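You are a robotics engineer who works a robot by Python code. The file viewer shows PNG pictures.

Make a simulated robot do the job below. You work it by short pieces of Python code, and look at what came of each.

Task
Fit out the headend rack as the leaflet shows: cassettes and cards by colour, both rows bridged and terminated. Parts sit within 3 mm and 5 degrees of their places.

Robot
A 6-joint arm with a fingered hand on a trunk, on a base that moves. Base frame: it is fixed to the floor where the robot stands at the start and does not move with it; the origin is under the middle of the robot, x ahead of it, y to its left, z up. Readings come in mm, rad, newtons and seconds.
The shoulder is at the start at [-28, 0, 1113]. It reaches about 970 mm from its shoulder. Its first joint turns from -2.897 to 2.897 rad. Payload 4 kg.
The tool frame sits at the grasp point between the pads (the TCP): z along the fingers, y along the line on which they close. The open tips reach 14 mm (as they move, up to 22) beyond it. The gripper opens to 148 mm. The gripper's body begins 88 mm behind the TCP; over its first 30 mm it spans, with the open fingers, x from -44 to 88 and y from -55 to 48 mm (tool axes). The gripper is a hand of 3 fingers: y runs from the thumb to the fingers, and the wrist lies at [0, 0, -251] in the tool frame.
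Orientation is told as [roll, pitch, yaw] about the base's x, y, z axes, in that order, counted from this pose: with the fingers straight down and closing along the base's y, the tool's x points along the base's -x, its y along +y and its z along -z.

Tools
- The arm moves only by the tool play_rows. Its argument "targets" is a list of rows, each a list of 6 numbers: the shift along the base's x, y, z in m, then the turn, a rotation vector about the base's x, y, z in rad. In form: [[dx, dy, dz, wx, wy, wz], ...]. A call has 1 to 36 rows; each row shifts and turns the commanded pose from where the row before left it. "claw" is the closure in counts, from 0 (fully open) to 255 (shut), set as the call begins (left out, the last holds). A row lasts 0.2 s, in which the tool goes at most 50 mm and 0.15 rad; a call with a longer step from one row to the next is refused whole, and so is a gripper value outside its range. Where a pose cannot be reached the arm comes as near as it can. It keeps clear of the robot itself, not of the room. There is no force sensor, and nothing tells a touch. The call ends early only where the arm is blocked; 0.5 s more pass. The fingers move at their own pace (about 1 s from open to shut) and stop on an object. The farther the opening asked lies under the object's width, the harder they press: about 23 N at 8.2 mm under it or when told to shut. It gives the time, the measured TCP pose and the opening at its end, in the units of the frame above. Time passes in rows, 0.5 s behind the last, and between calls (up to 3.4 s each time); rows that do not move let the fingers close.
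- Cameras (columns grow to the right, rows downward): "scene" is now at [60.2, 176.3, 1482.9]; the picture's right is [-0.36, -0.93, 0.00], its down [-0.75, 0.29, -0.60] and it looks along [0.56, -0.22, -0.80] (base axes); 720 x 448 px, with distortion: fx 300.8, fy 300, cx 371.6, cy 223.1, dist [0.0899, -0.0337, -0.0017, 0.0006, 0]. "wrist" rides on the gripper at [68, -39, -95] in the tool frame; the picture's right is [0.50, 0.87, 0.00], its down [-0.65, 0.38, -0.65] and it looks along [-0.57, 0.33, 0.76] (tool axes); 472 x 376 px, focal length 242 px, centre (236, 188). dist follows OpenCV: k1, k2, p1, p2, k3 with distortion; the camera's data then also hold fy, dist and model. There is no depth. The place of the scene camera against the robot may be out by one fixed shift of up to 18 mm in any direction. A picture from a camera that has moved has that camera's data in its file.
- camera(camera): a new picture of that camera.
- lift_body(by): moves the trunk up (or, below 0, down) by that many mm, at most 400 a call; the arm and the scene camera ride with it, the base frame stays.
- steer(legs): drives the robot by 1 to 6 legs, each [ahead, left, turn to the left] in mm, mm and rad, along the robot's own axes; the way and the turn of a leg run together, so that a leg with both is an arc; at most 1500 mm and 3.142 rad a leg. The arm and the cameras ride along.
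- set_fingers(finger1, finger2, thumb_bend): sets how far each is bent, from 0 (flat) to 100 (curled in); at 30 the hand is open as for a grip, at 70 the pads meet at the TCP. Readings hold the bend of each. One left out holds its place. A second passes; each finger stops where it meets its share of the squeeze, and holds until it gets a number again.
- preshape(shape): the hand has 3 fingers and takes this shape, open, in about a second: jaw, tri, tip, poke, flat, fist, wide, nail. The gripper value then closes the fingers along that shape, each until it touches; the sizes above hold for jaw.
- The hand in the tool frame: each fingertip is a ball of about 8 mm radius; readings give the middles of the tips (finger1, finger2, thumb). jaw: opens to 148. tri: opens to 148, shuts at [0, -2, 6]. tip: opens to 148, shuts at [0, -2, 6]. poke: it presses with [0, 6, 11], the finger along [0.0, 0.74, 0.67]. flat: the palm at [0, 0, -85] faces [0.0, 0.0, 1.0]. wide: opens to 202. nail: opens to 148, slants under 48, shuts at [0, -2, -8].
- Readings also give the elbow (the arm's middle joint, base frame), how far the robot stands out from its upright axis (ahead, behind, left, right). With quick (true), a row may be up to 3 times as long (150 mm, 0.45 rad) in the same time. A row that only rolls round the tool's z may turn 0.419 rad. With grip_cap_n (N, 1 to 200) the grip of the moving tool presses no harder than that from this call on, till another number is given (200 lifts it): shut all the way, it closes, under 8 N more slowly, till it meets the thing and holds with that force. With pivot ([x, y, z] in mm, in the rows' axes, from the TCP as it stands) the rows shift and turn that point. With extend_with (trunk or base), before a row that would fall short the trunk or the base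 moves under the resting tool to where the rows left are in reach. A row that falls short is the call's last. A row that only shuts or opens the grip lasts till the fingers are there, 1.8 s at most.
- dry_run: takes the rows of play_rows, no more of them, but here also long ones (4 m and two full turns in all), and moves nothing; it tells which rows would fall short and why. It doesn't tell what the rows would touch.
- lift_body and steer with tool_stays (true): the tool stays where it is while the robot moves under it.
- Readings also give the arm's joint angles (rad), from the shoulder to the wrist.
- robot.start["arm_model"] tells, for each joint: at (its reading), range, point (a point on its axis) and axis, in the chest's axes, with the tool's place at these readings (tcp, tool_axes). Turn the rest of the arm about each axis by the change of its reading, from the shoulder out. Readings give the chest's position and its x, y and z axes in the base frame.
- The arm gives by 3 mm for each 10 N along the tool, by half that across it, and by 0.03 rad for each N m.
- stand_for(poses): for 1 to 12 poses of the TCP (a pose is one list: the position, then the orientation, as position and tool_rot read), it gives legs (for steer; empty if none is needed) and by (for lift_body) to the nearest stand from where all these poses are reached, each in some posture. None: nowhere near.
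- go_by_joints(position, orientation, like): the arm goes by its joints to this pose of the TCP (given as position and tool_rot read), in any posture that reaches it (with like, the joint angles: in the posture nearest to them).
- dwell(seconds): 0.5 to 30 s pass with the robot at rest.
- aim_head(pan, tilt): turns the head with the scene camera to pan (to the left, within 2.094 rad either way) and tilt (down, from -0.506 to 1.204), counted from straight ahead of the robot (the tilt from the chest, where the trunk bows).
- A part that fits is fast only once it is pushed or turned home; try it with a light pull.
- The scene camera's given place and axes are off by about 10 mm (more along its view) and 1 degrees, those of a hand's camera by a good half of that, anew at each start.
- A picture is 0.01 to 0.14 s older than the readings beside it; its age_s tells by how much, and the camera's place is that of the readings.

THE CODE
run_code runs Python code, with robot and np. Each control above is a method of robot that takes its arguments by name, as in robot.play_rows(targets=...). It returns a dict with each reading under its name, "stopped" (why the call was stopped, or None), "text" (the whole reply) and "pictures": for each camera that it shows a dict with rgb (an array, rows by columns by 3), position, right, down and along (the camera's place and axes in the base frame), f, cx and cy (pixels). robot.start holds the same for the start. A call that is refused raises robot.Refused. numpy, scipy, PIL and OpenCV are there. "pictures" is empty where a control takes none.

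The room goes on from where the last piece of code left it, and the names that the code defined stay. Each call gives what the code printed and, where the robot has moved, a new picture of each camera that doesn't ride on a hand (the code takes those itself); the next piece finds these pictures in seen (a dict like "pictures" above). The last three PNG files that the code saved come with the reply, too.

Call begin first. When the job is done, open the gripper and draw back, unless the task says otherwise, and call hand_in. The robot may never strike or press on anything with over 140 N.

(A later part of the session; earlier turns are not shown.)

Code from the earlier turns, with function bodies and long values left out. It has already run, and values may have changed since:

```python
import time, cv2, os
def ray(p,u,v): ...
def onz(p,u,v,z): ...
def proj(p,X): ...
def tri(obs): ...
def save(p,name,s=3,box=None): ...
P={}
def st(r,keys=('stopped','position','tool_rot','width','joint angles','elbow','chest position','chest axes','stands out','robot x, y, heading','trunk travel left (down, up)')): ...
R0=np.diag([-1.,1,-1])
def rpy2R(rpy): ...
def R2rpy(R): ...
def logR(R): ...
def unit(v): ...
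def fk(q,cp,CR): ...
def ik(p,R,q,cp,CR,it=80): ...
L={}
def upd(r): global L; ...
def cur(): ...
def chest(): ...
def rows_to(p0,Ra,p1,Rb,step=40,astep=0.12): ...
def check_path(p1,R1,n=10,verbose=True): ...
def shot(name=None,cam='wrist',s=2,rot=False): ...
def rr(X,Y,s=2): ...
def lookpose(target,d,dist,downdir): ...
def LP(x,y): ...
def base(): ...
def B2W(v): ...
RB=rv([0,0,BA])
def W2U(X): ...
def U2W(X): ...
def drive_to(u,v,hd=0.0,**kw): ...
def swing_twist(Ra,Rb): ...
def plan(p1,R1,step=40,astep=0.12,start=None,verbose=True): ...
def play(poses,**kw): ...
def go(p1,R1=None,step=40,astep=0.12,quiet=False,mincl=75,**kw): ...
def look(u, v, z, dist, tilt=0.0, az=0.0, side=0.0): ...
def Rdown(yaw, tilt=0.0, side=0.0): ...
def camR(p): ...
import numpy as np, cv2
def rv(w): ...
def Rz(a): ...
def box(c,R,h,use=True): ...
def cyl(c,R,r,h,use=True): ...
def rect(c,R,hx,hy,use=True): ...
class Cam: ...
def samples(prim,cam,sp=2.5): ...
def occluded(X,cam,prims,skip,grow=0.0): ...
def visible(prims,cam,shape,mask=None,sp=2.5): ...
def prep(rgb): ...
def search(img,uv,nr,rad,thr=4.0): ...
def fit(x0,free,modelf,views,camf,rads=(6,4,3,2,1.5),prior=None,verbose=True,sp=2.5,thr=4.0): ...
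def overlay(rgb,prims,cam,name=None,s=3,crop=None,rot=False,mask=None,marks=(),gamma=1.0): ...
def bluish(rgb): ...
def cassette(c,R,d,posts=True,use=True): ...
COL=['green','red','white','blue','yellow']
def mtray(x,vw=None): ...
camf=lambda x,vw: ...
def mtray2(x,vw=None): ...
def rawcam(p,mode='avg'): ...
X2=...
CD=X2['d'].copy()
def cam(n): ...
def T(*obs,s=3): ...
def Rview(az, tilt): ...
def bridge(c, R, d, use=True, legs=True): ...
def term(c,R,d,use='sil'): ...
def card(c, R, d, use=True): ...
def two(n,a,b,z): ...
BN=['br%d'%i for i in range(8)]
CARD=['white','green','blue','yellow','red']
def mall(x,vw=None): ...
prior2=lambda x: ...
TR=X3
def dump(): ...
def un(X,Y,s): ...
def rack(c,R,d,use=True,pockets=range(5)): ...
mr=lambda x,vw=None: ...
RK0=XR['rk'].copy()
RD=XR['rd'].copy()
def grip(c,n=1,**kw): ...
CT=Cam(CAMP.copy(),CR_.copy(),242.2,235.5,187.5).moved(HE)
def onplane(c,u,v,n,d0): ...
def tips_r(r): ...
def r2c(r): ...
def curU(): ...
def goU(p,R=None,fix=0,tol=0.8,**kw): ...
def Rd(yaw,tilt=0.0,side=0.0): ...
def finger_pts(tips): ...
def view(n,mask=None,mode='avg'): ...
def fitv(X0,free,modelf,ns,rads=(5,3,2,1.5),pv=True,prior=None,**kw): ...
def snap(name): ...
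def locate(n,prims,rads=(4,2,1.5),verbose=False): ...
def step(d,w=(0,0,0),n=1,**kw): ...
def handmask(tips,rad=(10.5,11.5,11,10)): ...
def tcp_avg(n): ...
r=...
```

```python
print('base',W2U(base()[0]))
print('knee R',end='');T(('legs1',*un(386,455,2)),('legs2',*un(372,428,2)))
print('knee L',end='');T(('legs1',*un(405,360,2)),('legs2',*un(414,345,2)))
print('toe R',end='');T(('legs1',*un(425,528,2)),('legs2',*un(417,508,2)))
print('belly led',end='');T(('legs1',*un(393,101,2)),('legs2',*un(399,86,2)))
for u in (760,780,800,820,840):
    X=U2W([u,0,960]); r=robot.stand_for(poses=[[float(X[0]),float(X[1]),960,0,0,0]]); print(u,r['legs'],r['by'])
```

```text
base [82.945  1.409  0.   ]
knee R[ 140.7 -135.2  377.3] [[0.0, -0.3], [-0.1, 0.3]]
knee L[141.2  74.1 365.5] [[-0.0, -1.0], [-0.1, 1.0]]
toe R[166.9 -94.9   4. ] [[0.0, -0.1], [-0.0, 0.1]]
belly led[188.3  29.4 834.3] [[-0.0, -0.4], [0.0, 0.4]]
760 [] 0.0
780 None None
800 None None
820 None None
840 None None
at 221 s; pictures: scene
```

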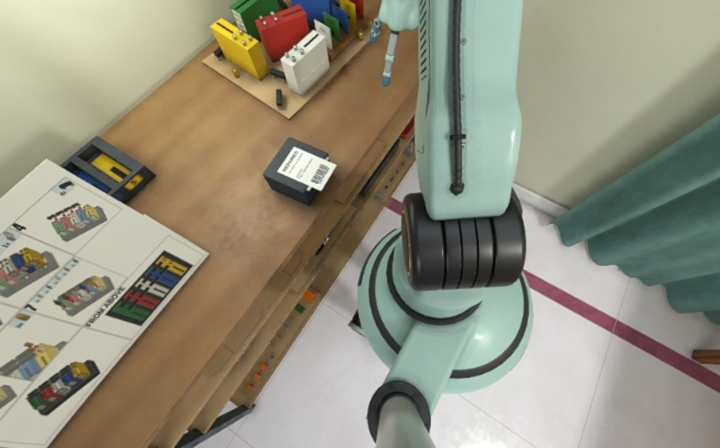

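```python
goU([350,-400,1050],Rd(-5.0))
for i in range(3):
    t=L['time_s']; u0=W2U(base()[0])[0]
    r=upd(robot.steer(legs=[[15,0,0]])); dt=L['time_s']-t; print(round(u0),'->',W2U(base()[0]).round(),round(dt,2),r['stopped'])
    if r['stopped'] or dt>1.8: print(r['text']); break
```

```text
plan q [0.99 0.39 0.   1.81 0.09 0.9  2.39] wrist [ 350. -400. 1301.] shelf cl 389
 go err(u) [2. 2. 1.] [-0.    -0.007  0.003] w 147.1
83 -> [101.   2.   0.] 1.1 None
101 -> [115.   1.   0.] 1.2 None
STOPPED: stopped in leg 1: the robot was blocked (the scanner: something stands in the base's way); the commanded pose is now the measured one
115 -> [115.   1.   0.] 1.7 stopped in leg 1: the robot was blocked (the scanner: something stands in the base's way); the commanded pose is now the measured one
time_s: 226.9
position: [417.5, -359.1, 1049.2]
tool_rot: [-0.005, 0.0, 1.386]
width: 147.1
shape: jaw
bend: [30.0, 30.0, 30.0]
fingertips: [[71.2, 40.5, 5.8], [-70.7, 41.1, 5.9], [0.0, -81.6, 5.6]]
joint angles: [0.988, 0.384, 0.0, 1.822, 0.091, 0.89, 2.379]
elbow: [239.7, -124.6, 1487.9]
trunk travel left (down, up): [-310.0, 7.0]
robot x, y, heading: [114.4, 12.6, 0.098]
stands out: [356.0, 260.0, 323.0, 502.0]
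chest position: [76.2, 9.0, 1165.3]
chest axes: [[0.9923, 0.094, -0.0805], [-0.0943, 0.9955, 0.0], [0.0801, 0.0076, 0.9968]]
head pan, tilt: [-0.998, 1.197]
stopped in leg 1: the robot was blocked (the scanner: something stands in the base's way); the commanded pose is now the measured one
at 227 s; pictures: scene
```

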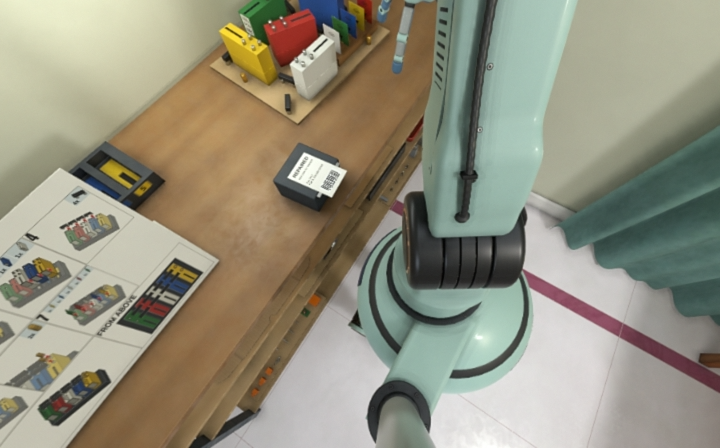

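```python
def sdist(X,pr):
    k,c,R,h,use=pr; q=(X-c)@R
    if k=='cyl': q=np.stack([np.hypot(q[:,0],q[:,1])-h[0],np.abs(q[:,2])-h[2]],1)
    else: q=np.abs(q)-h
    return np.linalg.norm(np.maximum(q,0),axis=1)+np.minimum(q.max(1),0)
def hand_spheres(r=None,tips=None):
    F=finger_pts(tips_r(r) if tips is None else tips); C=[];Rr=[];N=[]; rad=(8.5,10,11,12)
    for f,nm in zip(F,('f1','f2','th')):
        for k in range(3):
            for s in np.linspace(0,1,7): C.append(f[k]+(f[k+1]-f[k])*s); Rr.append(rad[k]+(rad[k+1]-rad[k])*s); N.append(nm+str(k))
    for z,r_ in ((-125,52),(-160,45),(-200,48),(-251,58)): C.append([0,0,z]);Rr.append(r_);N.append('palm')
    C.append([70,-40,-100]);Rr.append(27);N.append('cam')
    return np.array(C,float),np.array(Rr),N
def clear(p,R,r,objs,top=4):
    C,Rr,N=hand_spheres(r); X=p+C@R.T; out=[]
    for nm,prims in objs.items():
        d=np.min([sdist(X,pr) for pr in prims if pr[0]!='rect'],0)-Rr; j=d.argmin(); out.append((round(float(d[j]),1),nm,N[j]))
    return sorted(out)[:top]
I3=np.eye(3); ZT=TR['tray'][5]; BD=np.array([24.4,6.5,12,13.8,18,6.4]); TD=np.array([6.7,23.]); KD=np.array([27,0.7,86.]); CD[2]=92
OBJ={}
for c in COL: OBJ[c]=cassette(np.r_[TR[c][:2],TR['z'][0]],Rz(TR[c][2]),CD,use='nobot')
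for k in BN: OBJ[k]=bridge(np.r_[TR[k][:2],ZT],Rz(TR[k][2]),BD)
for k in ('tm0','tm1'): OBJ[k]=term(np.r_[TR[k],ZT],I3,TD)
s_=TR['stand']; OBJ['stand']=[box([s_[0],s_[1],ZT+s_[5]/2],Rz(s_[2]),[s_[3],s_[4],s_[5]/2])]
for i,c in enumerate(CARD): OBJ['card_'+c]=card(np.r_[s_[:2],916.4]+Rz(s_[2])@[0,(2-i)*38,0],Rz(s_[2]),KD,'nobot')
t_=TR['tray']; OBJ['tray']=[box([t_[0],t_[1],ZT-3],Rz(t_[2]),[t_[3],t_[4],3],'top')]
OBJ['wall']=[box([1008,0,1200],I3,[50,2000,1200],False)]
OBJ['rack']=rack(RK0[:3],Rz(RK0[3]),RD)
Rl=Rz(0.023)@rv([0,-np.radians(61),0]); OBJ['leaflet']=[box([579,394,954],Rl,[149,211,3],False),box([605,394,890],Rz(0.023),[60,211,68],False)]
OBJ['printer']=[box([455,-90,862],Rz(0.1),[70,70,40],False)]
def others(*ex): return {k:v for k,v in OBJ.items() if k not in ex}
def allprims(*ex): return [p for k,v in OBJ.items() if k not in ex for p in v]
def cas_grasp(c,depth=10,tilt=0.0):
    Rc=Rz(TR[c][2]); R=rv([0,-tilt,0])@Rc@R0
    return np.r_[TR[c][:2],TR['z'][0]-depth]-R@[0,-9.3,6],R
p,R=cas_grasp('red'); print(p,clear(p,R,48,others('red')))
goU([420,-250,1080],Rd(-3.4)); goU([480,-50,1080],Rd(-1.5))
upd(robot.steer(legs=[[-20,0,0]])); drive_to(95,-430); drive_to(108,-430)
upd(robot.aim_head(pan=-0.25,tilt=0.85))
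grip(r2c(48))
goU([650,-420,1040],Rd(0.2)); goU(p+[0,0,55],R); shot('c0',s=1)
pp,RR,inf=locate('c0',allprims()); print('seen',pp-p,logR(RR@R.T),inf['med'],'read',tcp_avg('c0')[0]-p)
overlay(P['c0']['rgb'],allprims(),cam('c0'),'c0.png',mask=handmask(P['c0']['tips']),s=2.5,rot=True);
```

```text
[ 730.188 -411.26   924.11 ] [(27.4, 'card_white', 'f10'), (31.6, 'yellow', 'f21'), (36.0, 'white', 'f10'), (38.7, 'green', 'th1')]
plan q [0.69 0.14 0.   2.06 0.07 0.88 1.09] wrist [ 420. -250. 1331.] shelf cl 336
 go err(u) [1.4 0.9 0.3] [-0.005 -0.001 -0.   ] w 147.1
plan q [ 0.14  0.06  0.    2.14  0.01  0.86 -0.22] wrist [ 480.  -50. 1331.] shelf cl 276
 go err(u) [-0.9 -1.   1.2] [-0.007  0.008 -0.003] w 147.1
base now [  93.7 -430.     0. ] -0.001
base now [ 109.3 -429.5    0. ] 0.002
plan q [-0.02  0.52  0.    1.56 -0.    0.98 -1.75] wrist [ 650. -420. 1291.] shelf cl 123
 go err(u) [-0.6 -0.9  1.6] [-0.005 -0.001 -0.003] w 79.7
plan q [-0.03  0.8   0.    1.22 -0.    1.04 -2.64] wrist [ 730. -411. 1230.] shelf cl 114
 go err(u) [1.1 0.2 0.5] [ 0.004  0.005 -0.   ] w 79.7
seen [ 0.14  -0.398 54.96 ] [ 0.005  0.003 -0.   ] 0.2706306638898305 read [ 0.834 -0.186 55.446]
at 249 s; pictures: scene, c0.png
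```

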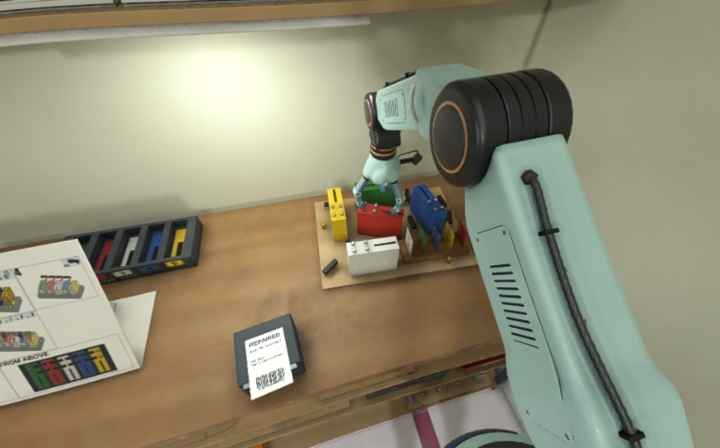

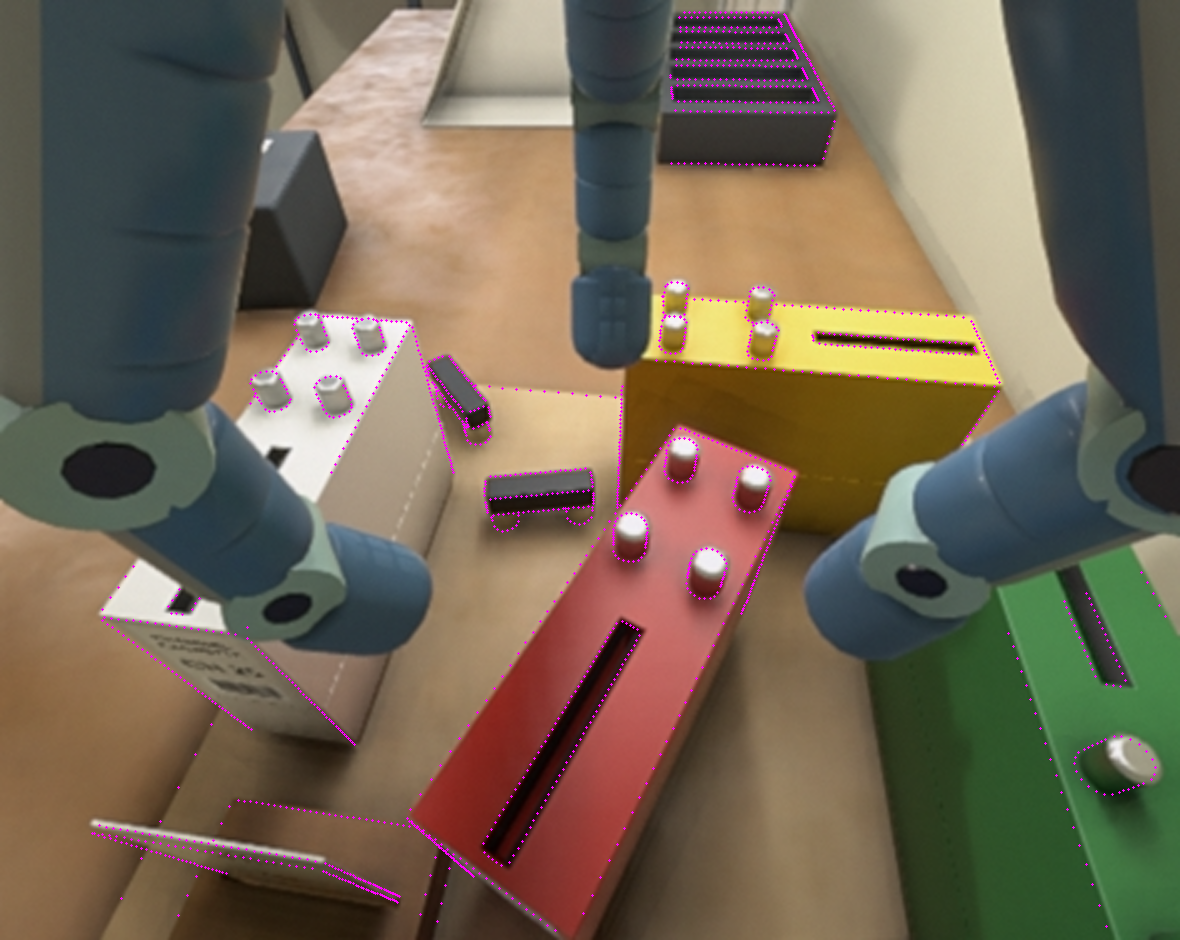

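```python
def inhand(n,modelf,c0,R0h,rads=(6,4,2,1.5),prior=None,extra=[],verbose=False,**kw):
    """fit an object's pose in the tool frame"""
    vw=dict(n=n,img=prep(P[n]['rgb']),mask=handmask(P[n]['tips']))
    mf=lambda x,v: modelf(c0+x['t'],rv(x['w'])@R0h)+extra
    X,inf=fit(dict(t=np.zeros(3),w=np.zeros(3)),dict(t=None,w=None),mf,[vw],lambda x,v:CT,rads=rads,verbose=verbose,prior=prior,**kw)
    return c0+X['t'],rv(X['w'])@R0h,inf
def showhand(n,prims,name,**kw): return overlay(P[n]['rgb'],prims,CT,name,mask=handmask(P[n]['tips']),rot=True,**kw)
mcas=lambda c,R: cassette(c,R,CD,use='nobot')
step(p-pp,logR(R@RR.T),n=4)
ch,Rh=np.array([0,-9.3,-4.]),R0.copy()
snap('c1'); c_,R_,inf=inhand('c1',mcas,ch,Rh); print('before',c_,logR(R_@R0.T),inf['med'],inf['inl'])
for i in range(3):
    grip(255,3,grip_cap_n=15); snap('c1'); c_,R_,inf=inhand('c1',mcas,c_,R_); print(L['time_s'],L['width'],L['fingertips'],c_,logR(R_@R0.T),round(inf['med'],2),round(inf['inl'],2))
showhand('c1',mcas(c_,R_),'a.png',s=2.5);
```

```text
before [-0.005 -9.64  -4.469] [ 0.006 -0.004  0.001] 0.31675958201535803 0.7107231920199502
252.5 51.2 [[23.4, 15.6, 6.2], [-30.9, 16.9, 5.8], [0.6, -39.7, 7.4]] [ -0.33  -11.924  -4.083] [-0.02  -0.004  0.   ] 0.32 0.71
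253.6 45.8 [[12.6, 12.4, 3.8], [-16.7, 12.3, 1.1], [-0.1, -38.2, 5.9]] [ -1.38  -13.277  -6.043] [-0.044 -0.001  0.055] 0.32 0.66
254.6 45.4 [[12.3, 12.5, 4.0], [-17.3, 11.0, 2.4], [0.0, -38.4, 5.6]] [ -2.175 -14.652  -4.654] [-0.049 -0.007  0.047] 0.29 0.8
at 255 s; pictures: scene, a.png
```

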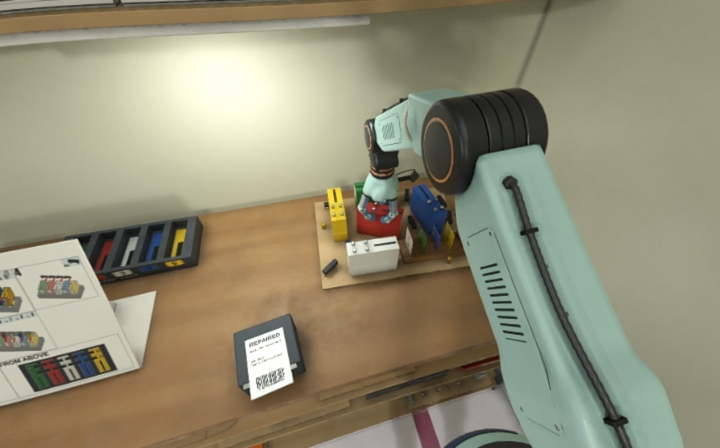

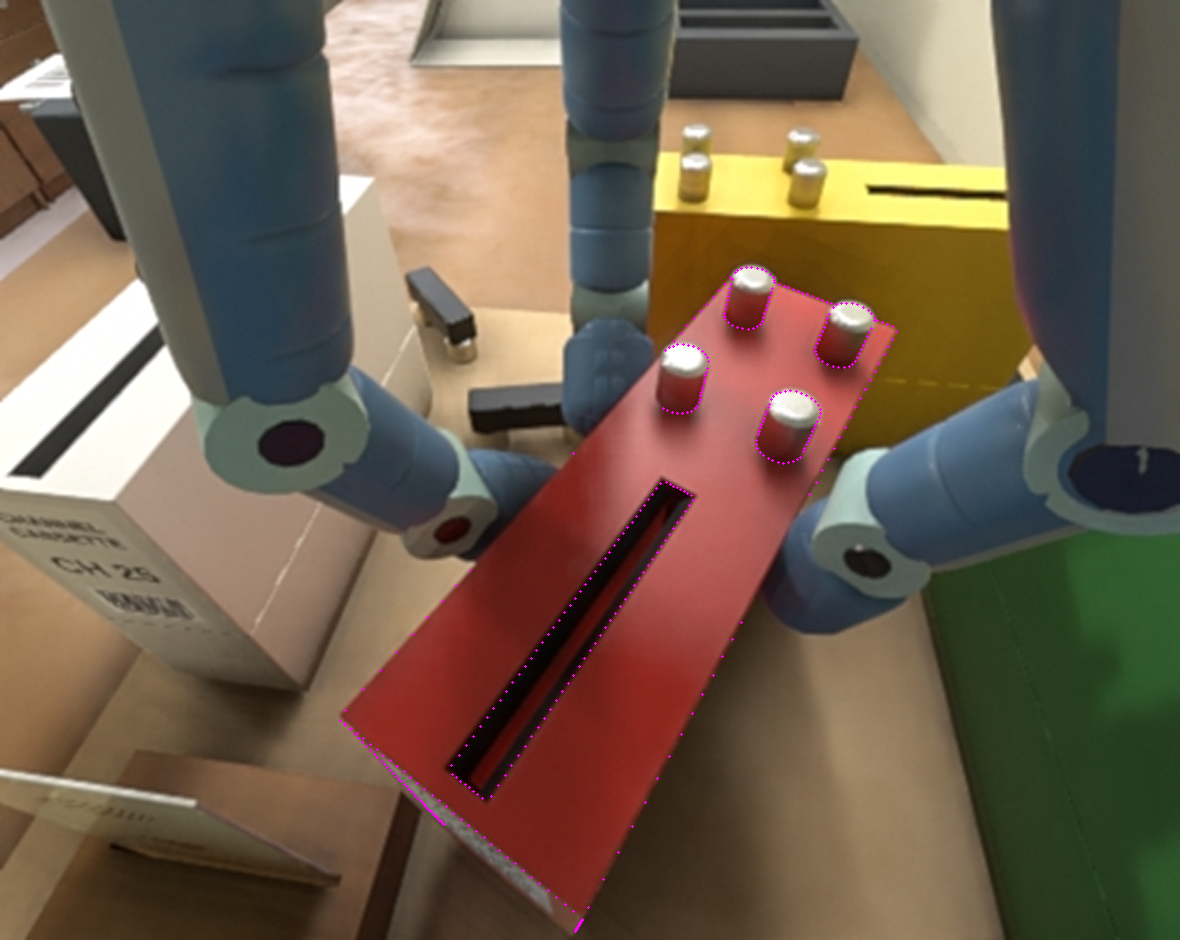

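```python
def rep(n='c1',mf=None,**kw):
    global c_,R_
    snap(n); c_,R_,inf=inhand(n,mf or mcas,c_,R_,**kw); print(L['time_s'],L['width'],np.round(L['fingertips']).astype(int).tolist(),c_.round(1),logR(R_@R0.T),round(inf['med'],2),round(inf['inl'],2))
step([0,0,20],n=4); rep()
upd(robot.dwell(seconds=4)); rep()
```

```text
255.8 46.1 [[13, 11, 5], [-18, 9, 4], [0, -40, 6]] [ -3.  -15.6  -4.3] [-0.04   0.024  0.067] 0.36 0.66
259.8 46.1 [[13, 11, 5], [-18, 9, 4], [0, -40, 6]] [ -3.  -15.6  -4.3] [-0.039  0.024  0.067] 0.37 0.67
at 260 s; pictures: scene
```

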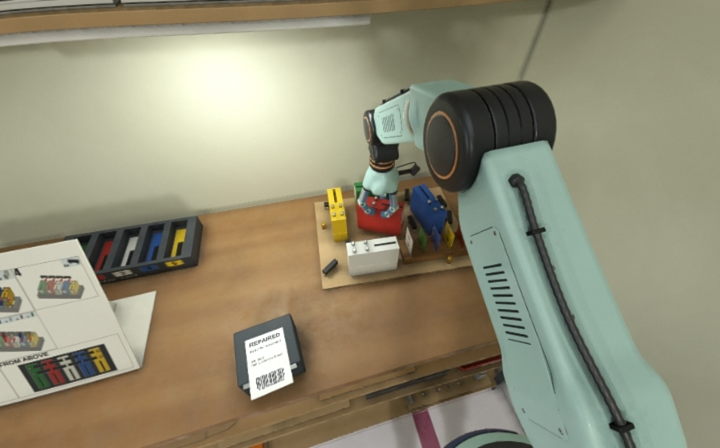

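```python
def tcp_for(c,Rc): R=Rc@R_.T; return np.array(c,float)-R@c_,R
def moveto(p1,R1,frm=None,stepmm=12,astep=0.06,**kw):
    """relative move from a believed pose (default: the reading)"""
    p0,Ra=frm if frm is not None else curU()
    d=np.array(p1,float)-p0; w=logR(R1@Ra.T); n=int(max(1,np.ceil(np.linalg.norm(d)/stepmm),np.ceil(np.linalg.norm(w)/astep)))
    return step(d,w,n=n,**kw)
p1,R1=tcp_for(np.r_[TR['red'][:2],928.1+6],Rz(TR['red'][2])); moveto(p1,R1,tcp_avg('c1')); step([0,0,-6],n=3)
grip(r2c(50),3); step([0,0,35],n=3)
def cas_fit(n,c,upd_=True):
    x0=dict(o=np.r_[TR[c]]); mf=lambda x,v: cassette(np.r_[x['o'][:2],zc.get(c,928.1)],Rz(x['o'][2]),CD,use='nobot')
    X,V=fitv(x0,dict(o=None),mf,[n],rads=(8,5,3,1.5),pv=False); 
    TR[c]=X['o']; OBJ[c]=mf(X,None); return X['o']
zc={}
snap('c0'); print(TR['red'],cas_fit('c0','red'))
def cas_grasp(c,depth=12,lean=0.14,tilt=0.0):
    Rc=Rz(TR[c][2]); R=rv([0,-tilt,0])@Rc@rv([0,-lean,0])@R0
    return np.r_[TR[c][:2],zc.get(c,928.1)-depth]-R@[0,-9.3,6],R
p,R=cas_grasp('red'); print(clear(p,R,50,others('red')),plan(U2W(p),RB@R) is not None)
moveto(p+[0,0,30],R,tcp_avg('c0')); step([0,0,-30],n=3)
grip(255,10,grip_cap_n=15)
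c_,R_=R.T@(np.r_[TR['red'][:2],928.1]-p)+[0,-4,0],R.T@Rz(TR['red'][2]); rep(rads=(10,6,4,2,1.5))
step([0,0,20],n=4); rep(); print(logR((R@R_)@Rz(TR['red'][2]).T))
showhand('c1',mcas(c_,R_),'a.png',s=2.5);
```

```text
fit n 405 med 0.38 inl 0.61
[ 738.47  -415.491    1.098] [ 739.12  -414.208    1.091]
plan q [ 0.02  0.84  0.    1.33  0.17  0.84 -2.79] wrist [ 714. -442. 1170.] shelf cl 165
[(22.7, 'card_white', 'f10'), (33.0, 'white', 'f11'), (33.1, 'yellow', 'f20'), (37.9, 'green', 'th1')] True
270.2 50.2 [[14, 11, 8], [-32, 20, 6], [0, -42, 7]] [ -1.4 -15.8  -7.3] [-0.072  0.133  0.001] 0.25 0.77
271.5 42.1 [[-3, 10, 3], [-15, 10, 1], [1, -42, 6]] [ -0.9 -15.4  -8.3] [-0.061  0.159 -0.017] 0.56 0.53
[0.011 0.062 0.022]
at 271 s; pictures: scene, a.png
```

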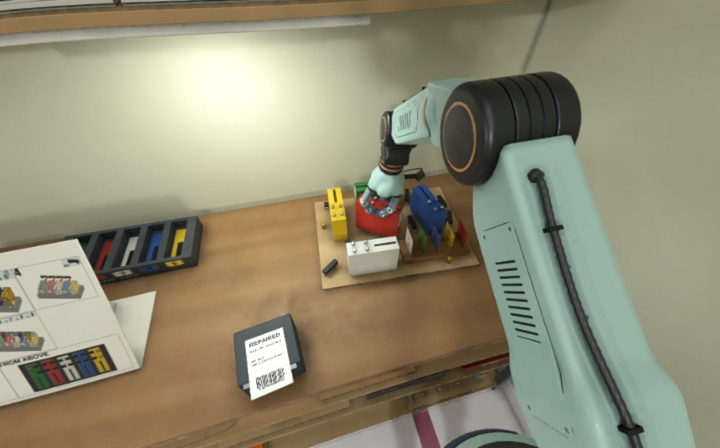

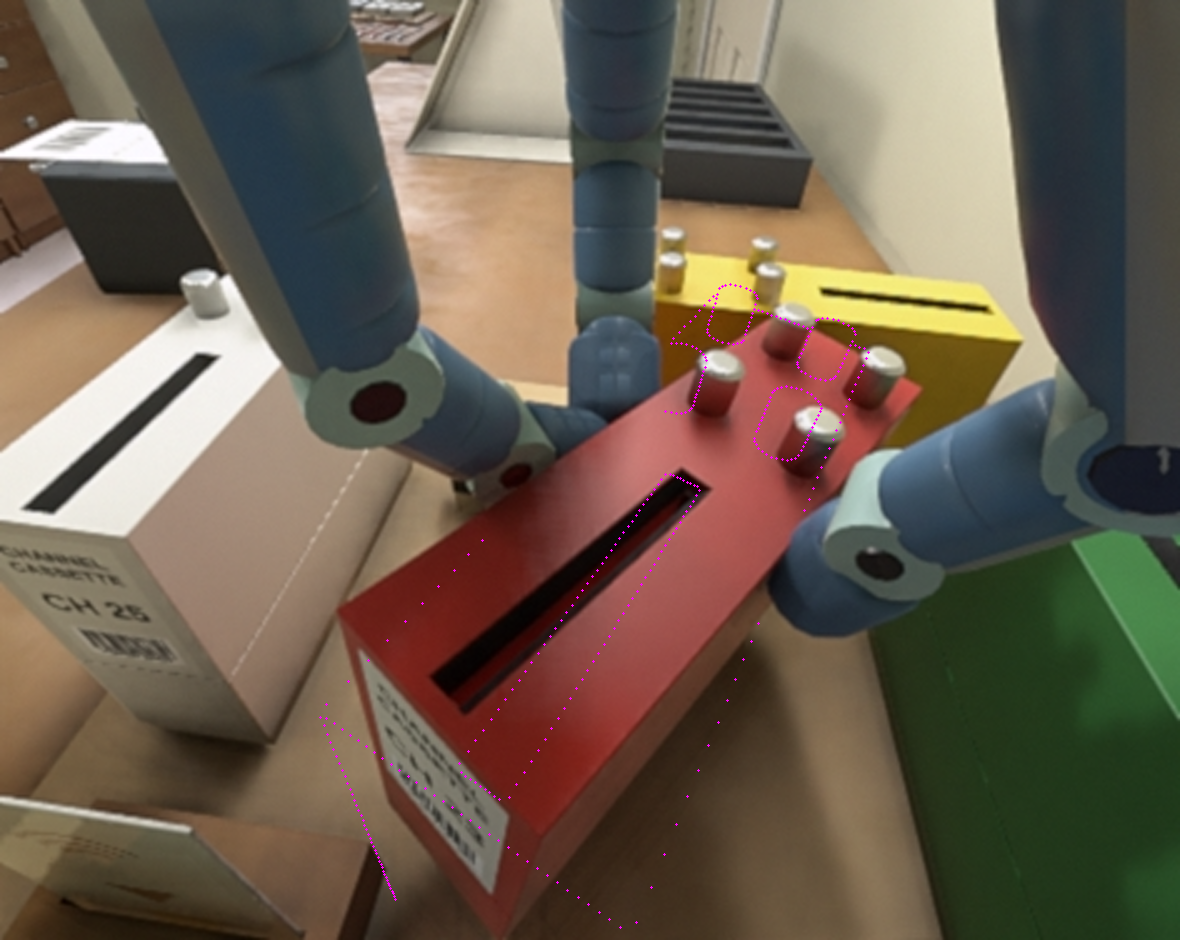

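```python
def inhand_ms(n,mf,c0,Rh0,yaws=(0,-0.12,0.12,-0.25,0.25),rads=(10,6,4,2,1.5),**kw):
    best=None
    for y in yaws:
        o=inhand(n,mf,c0,Rh0@Rz(y),rads=rads,**kw); sc=o[2]['inl']*o[2]['n']
        if best is None or sc>best[0]: best=(sc,o)
        if o[2]['inl']>0.75: break
    return best[1]
def rep(n='c1',mf=None,new=True,**kw):
    global c_,R_
    if new: snap(n)
    c_,R_,inf=inhand_ms(n,mf or mcas,c_,R_,**kw); print(L['time_s'],L['width'],np.round(L['fingertips']).astype(int).tolist(),c_.round(1),logR(R_@R0.T),round(inf['med'],2),round(inf['inl'],2))
rep(new=False); showhand('c1',mcas(c_,R_),'a.png',s=2)
pa,Ra=tcp_avg('c1'); print('world',pa+Ra@c_,logR(Ra@R_@Rz(TR['red'][2]).T))
```

```text
271.5 42.1 [[-3, 10, 3], [-15, 10, 1], [1, -42, 6]] [ -0.4 -16.9  -6.7] [-0.053  0.132  0.213] 0.5 0.57
world [ 746.673 -419.205  947.156] [ 0.036  0.064 -0.212]
at 271 s; pictures: a.png
```

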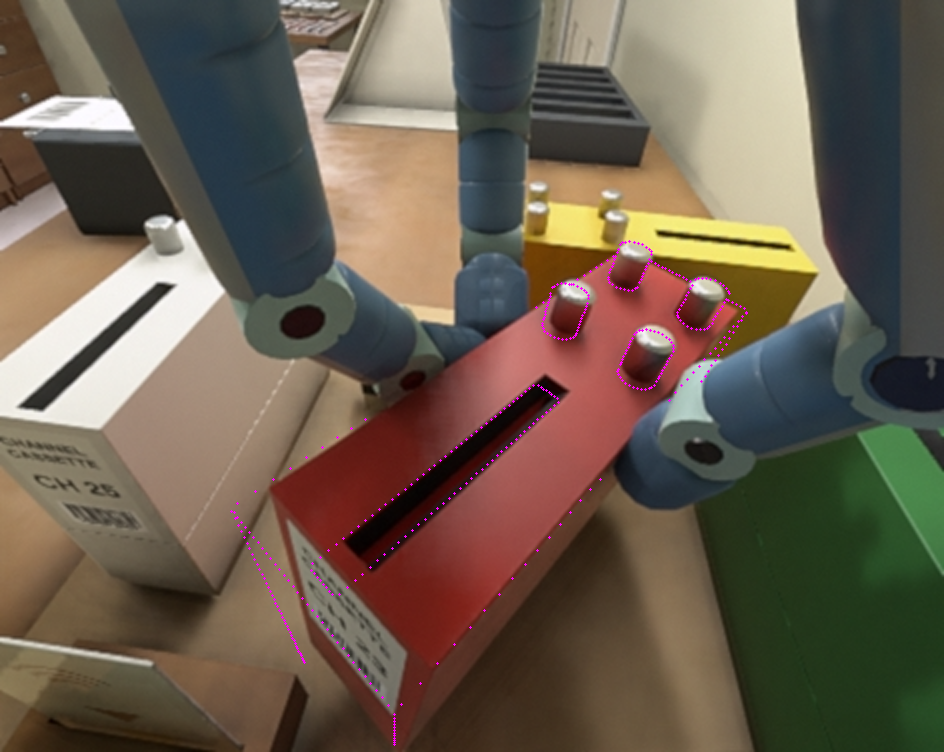

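```python
rng=np.random.default_rng(0)
def escore(n,prims,camx,img=None,mask=None):
    img=prep(P[n]['rgb']) if img is None else img; mask=handmask(P[n]['tips']) if mask is None else mask; s=[]
    for i,S,uv,nr in visible(prims,camx,img.shape,mask):
        d,ok,g=search(img,uv,nr,1.5); s.append(np.where(ok,np.exp(-0.5*(d/0.7)**2)*np.minimum(1,np.sqrt(g/20)),0))
    return float(np.concatenate(s).mean()) if s else 0.0
def inhand_ms(n,mf,c0,Rh0,good=0.6,tries=25,st=3,sr=0.08,rads=(10,6,4,2,1.5),**kw):
    best=None; c,R=c0,Rh0
    for i in range(tries):
        try: o=inhand(n,mf,c,R,rads=rads,**kw)
        except Exception as e: o=None
        if o is not None:
            o[2]['score']=sc=escore(n,mf(o[0],o[1]),CT)
            if best is None or sc>best[0]: best=(sc,o)
            if sc>good: break
        b=(best[1][0],best[1][1]) if (best and i%2) else (c0,Rh0)
        c=b[0]+rng.normal(size=3)*st; R=b[1]@rv(rng.normal(size=3)*sr*np.array([.6,.6,1.3]))
    return best[1]
def rep(n='c1',mf=None,new=True,**kw):
    global c_,R_
    if new: snap(n)
    c_,R_,inf=inhand_ms(n,mf or mcas,c_,R_,**kw); print(L['time_s'],L['width'],np.round(L['fingertips']).astype(int).tolist(),c_.round(1),logR(R_@R0.T),'med',round(inf['med'],2),'score',round(inf['score'],2))
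t=time.time(); rep(new=False); print(time.time()-t); showhand('c1',mcas(c_,R_),'a.png',s=2.5)
pa,Ra=tcp_avg('c1'); print('world',pa+Ra@c_,logR(Ra@R_@Rz(TR['red'][2]).T))
```

```text
271.5 42.1 [[-3, 10, 3], [-15, 10, 1], [1, -42, 6]] [ -6.  -17.   -3.2] [-0.089  0.14   0.195] med 0.33 score 0.62
0.9304869174957275
world [ 749.502 -413.874  944.51 ] [ 0.044  0.099 -0.193]
at 271 s; pictures: a.png
```

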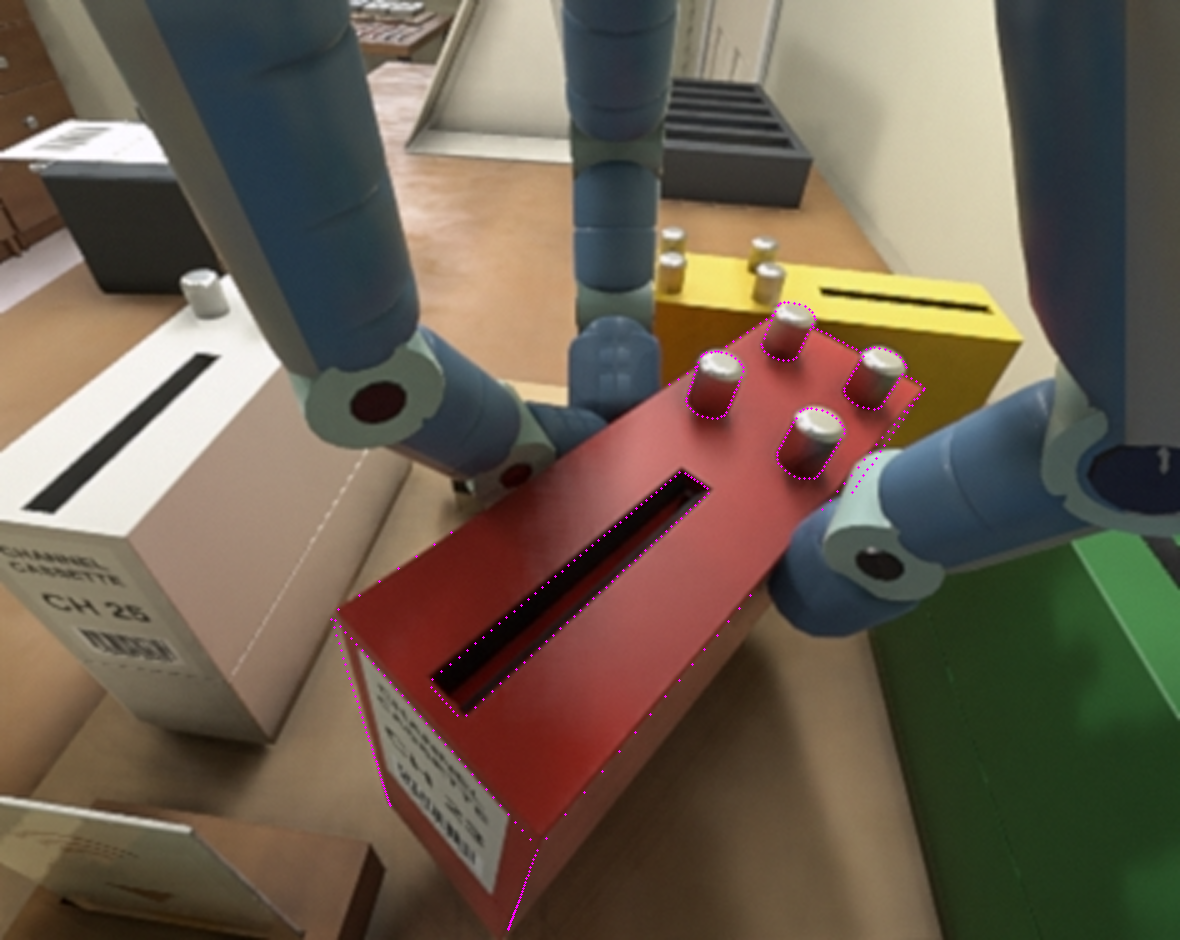

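```python
TR['red']=np.array([742,-414,1.03])
p1,R1=tcp_for(np.r_[TR['red'][:2],928.1+8],Rz(TR['red'][2])); moveto(p1,R1,tcp_avg('c1'),stepmm=5,astep=0.04); rep()
pa,Ra=tcp_avg('c1'); print('world',pa+Ra@c_,logR(Ra@R_@Rz(TR['red'][2]).T))
p1,R1=tcp_for(np.r_[TR['red'][:2],928.1],Rz(TR['red'][2])); moveto(p1,R1,(pa,Ra),stepmm=3)
grip(r2c(54),3); step([0,0,35],n=3)
snap('c0'); print(TR['red'],cas_fit('c0','red'))
p,R=cas_grasp('red',depth=15); print(clear(p,R,50,others('red')))
moveto(p+[0,0,30],R,tcp_avg('c0')); grip(r2c(46),1); step([0,0,-30],n=3)
c_,R_=R.T@(np.r_[TR['red'][:2],928.1]-p),R.T@Rz(TR['red'][2]); rep()
for i in range(3): grip(255,5,grip_cap_n=7); rep()
```

```text
273.1 41.6 [[-3, 10, 3], [-15, 10, 1], [1, -42, 6]] [ -6.9 -17.   -2.3] [-0.088  0.154  0.191] med 0.23 score 0.69
world [ 740.815 -413.018  937.098] [-0.011  0.003  0.003]
fit n 385 med 0.26 inl 0.75
[ 742.   -414.      1.03] [ 743.673 -415.505    1.035]
[(24.3, 'card_white', 'f11'), (32.4, 'yellow', 'f20'), (34.1, 'green', 'th1'), (34.2, 'white', 'f11')]
280.2 75.7 [[40, 23, 6], [-40, 23, 7], [0, -45, 6]] [-2.5 -7.5 -7.2] [0.002 0.143 0.008] med 0.24 score 0.7
282.5 50.1 [[21, 14, 8], [-32, 19, 6], [0, -38, 7]] [ -3.2 -12.5  -7.6] [-0.042  0.144  0.   ] med 0.24 score 0.76
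284.0 46.1 [[7, 9, 8], [-25, 15, 4], [0, -43, 6]] [-2.9 -9.  -2.9] [-0.105  0.024  0.057] med 0.41 score 0.28
285.6 44.3 [[4, 10, 6], [-20, 12, 3], [0, -43, 6]] [ -4.  -11.   -4.7] [-0.158 -0.006  0.28 ] med 0.21 score 0.33
at 286 s; pictures: scene
```

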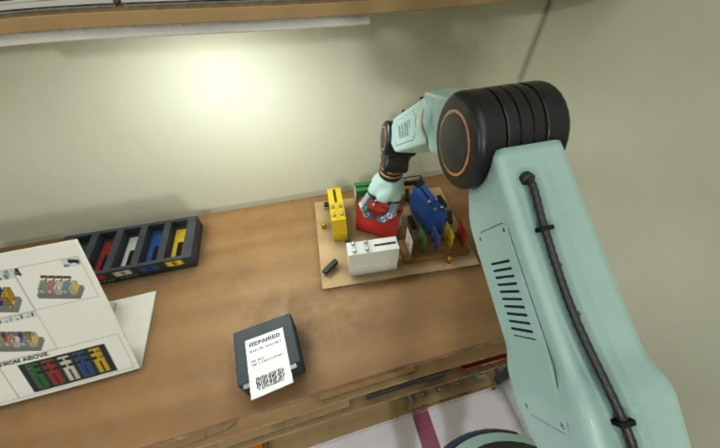

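```python
grip(r2c(44),3,grip_cap_n=200); grip(r2c(54),2); step([0,0,35],n=3)
def cas_fit(n,c,yaws=(0,-0.1,-0.2,0.1,0.2,-0.3),offs=((0,0),(5,0),(-5,0),(0,5),(0,-5))):
    mf=lambda x,v: cassette(np.r_[x['o'][:2],zc.get(c,928.1)],Rz(x['o'][2]),CD,use='nobot'); best=(0,None)
    for o in offs:
        for y in yaws:
            X,V=fitv(dict(o=np.r_[TR[c]]+[*o,y]),dict(o=None),mf,[n],rads=(10,6,3,1.5),pv=False,verbose=False); sc=escore(n,mf(X,None),cam(n))
            if sc>best[0]: best=(sc,X)
            if sc>0.5: break
        if best[0]>0.5: break
    X=best[1]; TR[c]=X['o']; OBJ[c]=mf(X,None); print(c,X['o'],'score',round(best[0],2)); return X['o']
snap('c0'); cas_fit('c0','red')
p,R=cas_grasp('red',depth=15); print(clear(p,R,50,others('red')))
moveto(p+[0,0,30],R,tcp_avg('c0')); grip(r2c(48),1); step([0,0,-30],n=3)
c_,R_=R.T@(np.r_[TR['red'][:2],928.1]-p),R.T@Rz(TR['red'][2]); rep()
grip(170,5); rep(); upd(robot.dwell(seconds=2)); rep()
step([0,0,8],n=3); rep(); upd(robot.dwell(seconds=2)); rep()
```

```text
red [ 747.201 -416.131    1.08 ] score 0.78
[(23.5, 'card_white', 'f11'), (29.5, 'green', 'th1'), (33.4, 'yellow', 'f20'), (39.9, 'white', 'f11')]
292.3 80.0 [[42, 24, 6], [-42, 24, 6], [0, -48, 7]] [-1.  -9.3 -9.8] [-0.002  0.135  0.003] med 0.25 score 0.69
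294.0 50.5 [[26, 17, 5], [-24, 18, 4], [0, -35, 6]] [-0.9 -9.5 -9.7] [-0.014  0.136 -0.021] med 0.3 score 0.69
296.0 51.2 [[27, 16, 5], [-26, 17, 5], [0, -35, 6]] [-1.2 -9.6 -9.4] [-0.061  0.124 -0.016] med 0.37 score 0.67
297.3 49.2 [[25, 17, 4], [-25, 17, 5], [0, -35, 6]] [-0.7 -9.5 -9. ] [-0.042  0.125 -0.02 ] med 0.32 score 0.69
299.3 50.6 [[25, 17, 4], [-26, 16, 5], [0, -35, 6]] [-0.6 -9.1 -9. ] [-0.08   0.076  0.002] med 0.32 score 0.64
at 299 s; pictures: scene
```

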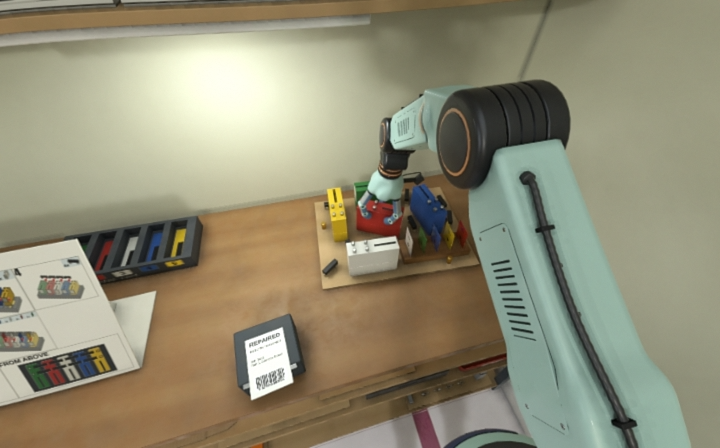

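```python
for i in range(6):
    upd(robot.dwell(seconds=0.5)); rep()
showhand('c1',mcas(c_,R_),'a.png',s=2.5); print(L['text'])
```

```text
299.8 50.9 [[25, 17, 4], [-26, 16, 5], [0, -35, 6]] [-0.7 -9.1 -9. ] [-0.083  0.076  0.003] med 0.32 score 0.64
300.3 50.9 [[25, 17, 4], [-26, 16, 5], [0, -35, 6]] [-0.7 -9.1 -9. ] [-0.079  0.076  0.003] med 0.31 score 0.63
300.8 50.9 [[25, 17, 4], [-26, 16, 5], [0, -35, 6]] [-0.7 -9.1 -9. ] [-0.079  0.076  0.003] med 0.34 score 0.63
301.3 50.9 [[25, 17, 4], [-26, 16, 5], [0, -35, 6]] [-0.7 -9.1 -9. ] [-0.083  0.076  0.003] med 0.33 score 0.64
301.8 50.9 [[25, 17, 4], [-26, 16, 5], [0, -35, 6]] [-0.7 -9.1 -8.9] [-0.082  0.076  0.002] med 0.35 score 0.63
302.3 50.9 [[25, 17, 4], [-26, 16, 5], [0, -35, 6]] [-0.7 -9.1 -8.9] [-0.081  0.076  0.002] med 0.35 score 0.63
time_s: 302.3
position: [773.7, -336.4, 924.8]
tool_rot: [-0.003, -0.137, 1.179]
width: 50.9
shape: jaw
bend: [58.0, 58.0, 56.0]
fingertips: [[25.4, 17.4, 4.5], [-26.2, 16.4, 5.4], [0.2, -34.8, 5.9]]
joint angles: [0.019, 0.853, 0.0, 1.295, 0.162, 0.855, -2.768]
elbow: [466.2, -390.6, 1353.7]
trunk travel left (down, up): [-310.0, 7.0]
robot x, y, heading: [151.2, -416.6, 0.101]
stands out: [694.0, 260.0, 351.0, 260.0]
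chest position: [112.5, -420.5, 1165.0]
chest axes: [[0.9917, 0.1002, -0.0807], [-0.1005, 0.9949, 0.0], [0.0803, 0.0081, 0.9967]]
head pan, tilt: [-0.251, 0.85]
at 302 s; pictures: scene, a.png
```

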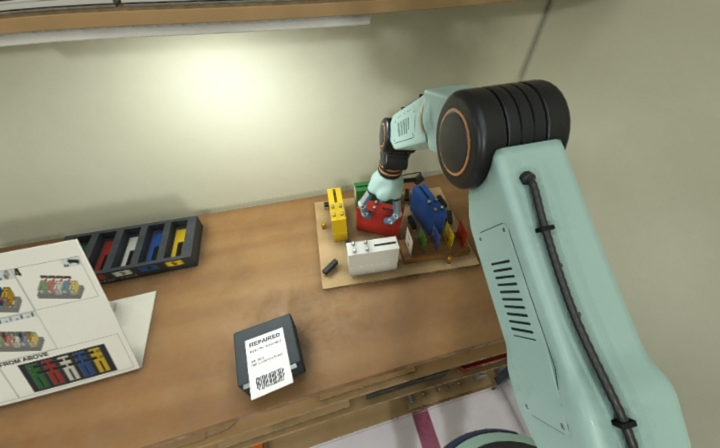

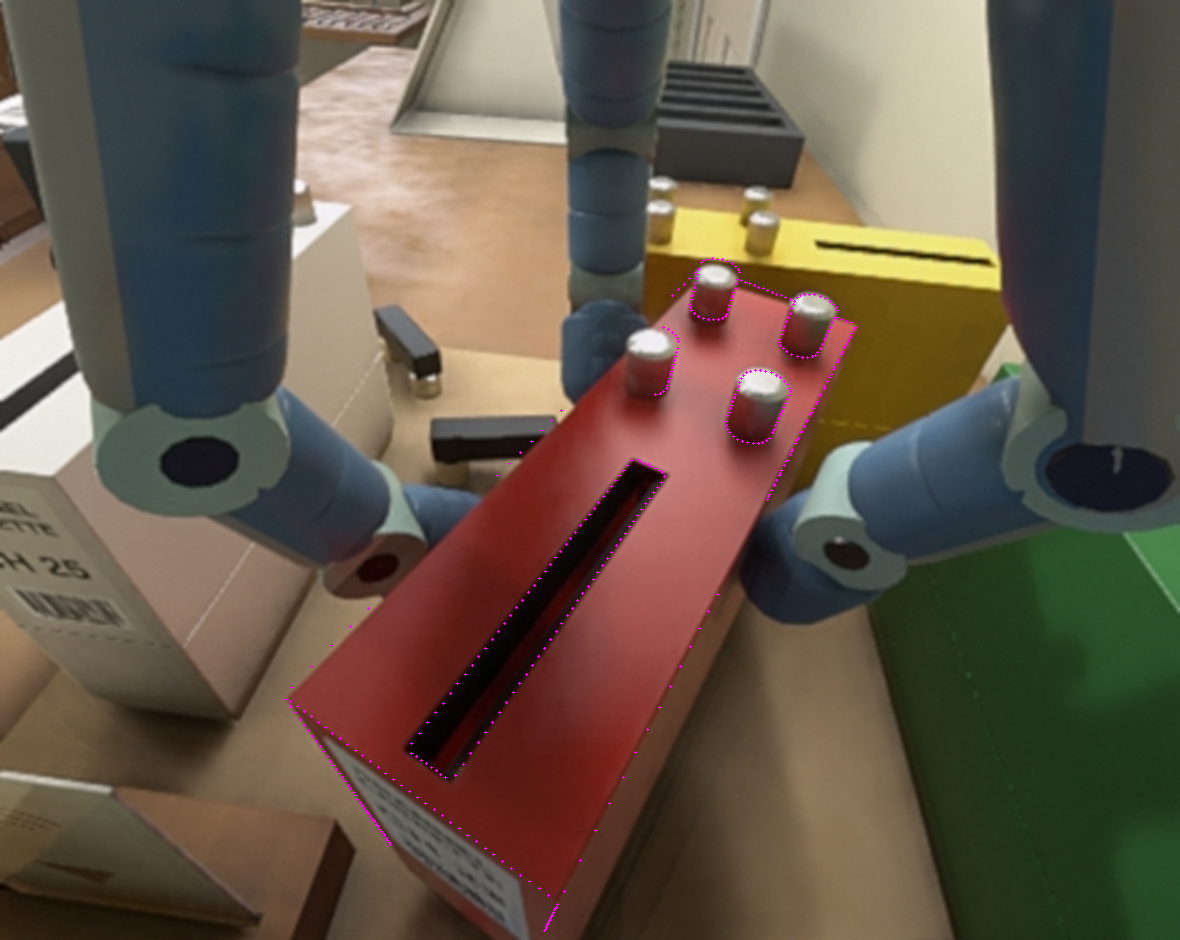

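```python
RL=np.array([[0,0,-1],[0,1,0],[1,0,0.]])  # label frame: z = -x of the cassette
def cassette2(c,R,d,lab,use='nobot'):
    return cassette(c,R,d,use=use)+[rect(c+R@[-d[0]-0.05,0,-(lab[0]+lab[1])/2],R@RL,(lab[1]-lab[0])/2,lab[2],bool(use))]
x0=dict(lab=[3,53,17.],d=CD,white=TR['white'],green=TR['green'],red=X2['red'])
ml=lambda x,v: [p for c in ('white','green','red') for p in cassette2(np.r_[x[c][:2],928.1],Rz(x[c][2]),x['d'],x['lab'])]
X,V=fitv(x0,dict(lab=None,red=None),ml,['t7','b2','t5','t2'],rads=(4,3,1.5)); print(X['lab']); LAB=X['lab']
mcas=lambda c,R: cassette2(c,R,CD,LAB)
def inhand_ms(n,mf,c0,Rh0,good=0.55,tries=25,mint=8,st=2,sr=0.06,rads=(8,5,3,2,1.5),**kw):
    best=None; c,R=c0,Rh0
    for i in range(tries):
        try: o=inhand(n,mf,c,R,rads=rads if i else rads[1:],**kw)
        except Exception as e: o=None
        if o is not None:
            o[2]['score']=sc=escore(n,mf(o[0],o[1]),CT)
            if best is None or sc>best[0]: best=(sc,o)
            if best[0]>good and i>=mint: break
        b=(best[1][0],best[1][1]) if (best and i%2) else (c0,Rh0)
        c=b[0]+rng.normal(size=3)*st; R=b[1]@rv(rng.normal(size=3)*sr*np.array([.8,.8,1.3]))
    return best[1]
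for i in range(3): rep(new=(i>0))
showhand('c1',mcas(c_,R_),'a.png',s=2.5);
```

```text
fit n 2710 med 0.18 inl 0.90
[ 0.105 54.078 15.275]
302.3 50.9 [[25, 17, 4], [-26, 16, 5], [0, -35, 6]] [-0.  -9.4 -8.7] [-0.002  0.087  0.002] med 0.35 score 0.69
302.3 50.9 [[25, 17, 4], [-26, 16, 5], [0, -35, 6]] [-0.  -9.4 -8.8] [-0.002  0.087  0.002] med 0.33 score 0.69
302.3 50.9 [[25, 17, 4], [-26, 16, 5], [0, -35, 6]] [-0.  -9.4 -8.8] [-0.002  0.087  0.002] med 0.34 score 0.69
at 302 s; pictures: a.png
```

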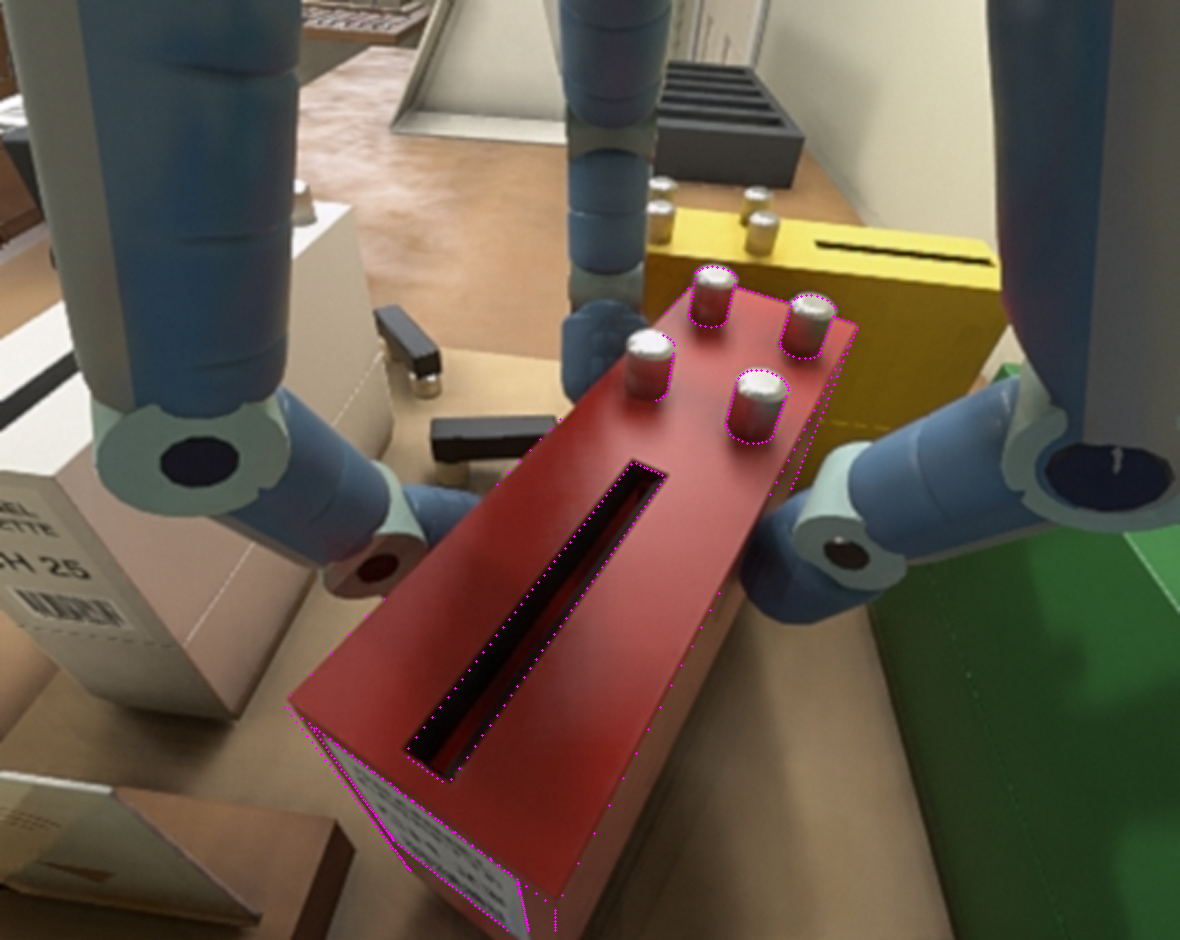

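```python
LAB=np.array([4,54,15.3])
step([0,0,40],n=4); rep(); step([-15,0,75],n=6); rep()
print(plan(cur()[0],cur()[1]))if False else None
p1,R1=tcp_for([680,-380,1060],Rz(0.0)); print(p1)
goU(p1,R1,step=20,astep=0.08); rep()
```

```text
303.6 50.9 [[25, 17, 4], [-26, 16, 5], [0, -35, 6]] [-0.4 -9.2 -8.6] [0.    0.095 0.005] med 0.27 score 0.72
305.1 50.9 [[25, 17, 4], [-26, 16, 5], [0, -35, 6]] [-0.4 -9.2 -8.6] [-0.005  0.094  0.004] med 0.27 score 0.72
[ 680.362 -370.836 1051.388]
plan q [-0.11  0.53  0.    1.51 -0.03  0.93 -1.45] wrist [ 657. -370. 1301.] shelf cl 83
 go err(u) [-0.8  0.8  0.7] [0.002 0.001 0.002] w 50.7
308.4 50.7 [[25, 17, 4], [-25, 17, 5], [0, -35, 6]] [-0.4 -9.4 -8.2] [-0.005  0.092  0.   ] med 0.39 score 0.72
at 308 s; pictures: scene
```

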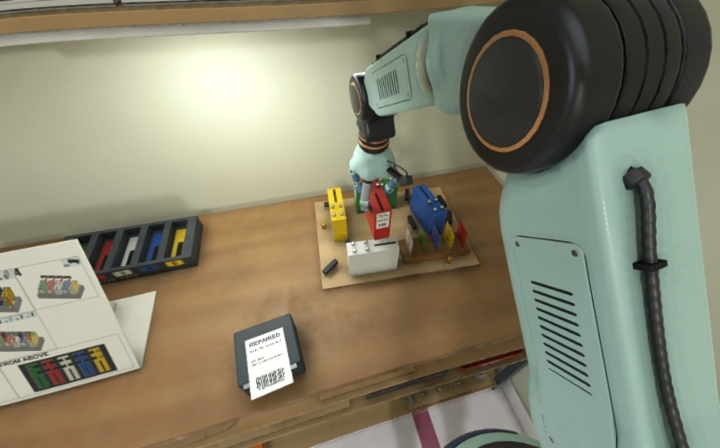

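```python
drive_to(100,-80); rep(); print(curU()[0])
p1,R1=tcp_for([720,-30,1000],Rz(0.0)); goU(p1,R1,step=20)
p1,R1=tcp_for([810,-70,995],rv([0,-0.1,0])); goU(p1,R1,step=20)
for dv in (200,300,385): print(clear(curU()[0]+[0,dv,0],curU()[1],35,others('red')))
upd(robot.aim_head(pan=-0.15,tilt=0.75))
```

```text
base now [102.1 -81.4   0. ] 0.005
312.1 50.7 [[25, 17, 4], [-25, 17, 5], [0, -35, 6]] [-0.4 -9.2 -8.2] [-0.002  0.093  0.003] med 0.23 score 0.74
[ 671.495  -21.173 1051.3  ]
plan q [-0.1   0.73  0.    1.33 -0.03  0.91 -1.46] wrist [ 697.  -20. 1241.] shelf cl 117
 go err(u) [1.7 0.2 0.1] [ 0.001  0.001 -0.002] w 50.7
plan q [-0.03  0.93  0.    0.95 -0.01  0.99 -1.54] wrist [ 763.  -60. 1233.] shelf cl 118
 go err(u) [-1.4 -1.  -0.6] [0.    0.004 0.002] w 50.7
[(81.4, 'leaflet', 'cam'), (94.5, 'wall', 'f21'), (98.4, 'rack', 'f10'), (261.0, 'printer', 'cam')]
[(38.0, 'leaflet', 'cam'), (94.5, 'wall', 'f21'), (98.4, 'rack', 'f10'), (312.4, 'printer', 'cam')]
[(40.0, 'leaflet', 'cam'), (94.5, 'wall', 'f21'), (98.4, 'rack', 'f10'), (370.9, 'printer', 'cam')]
at 316 s; pictures: scene
```

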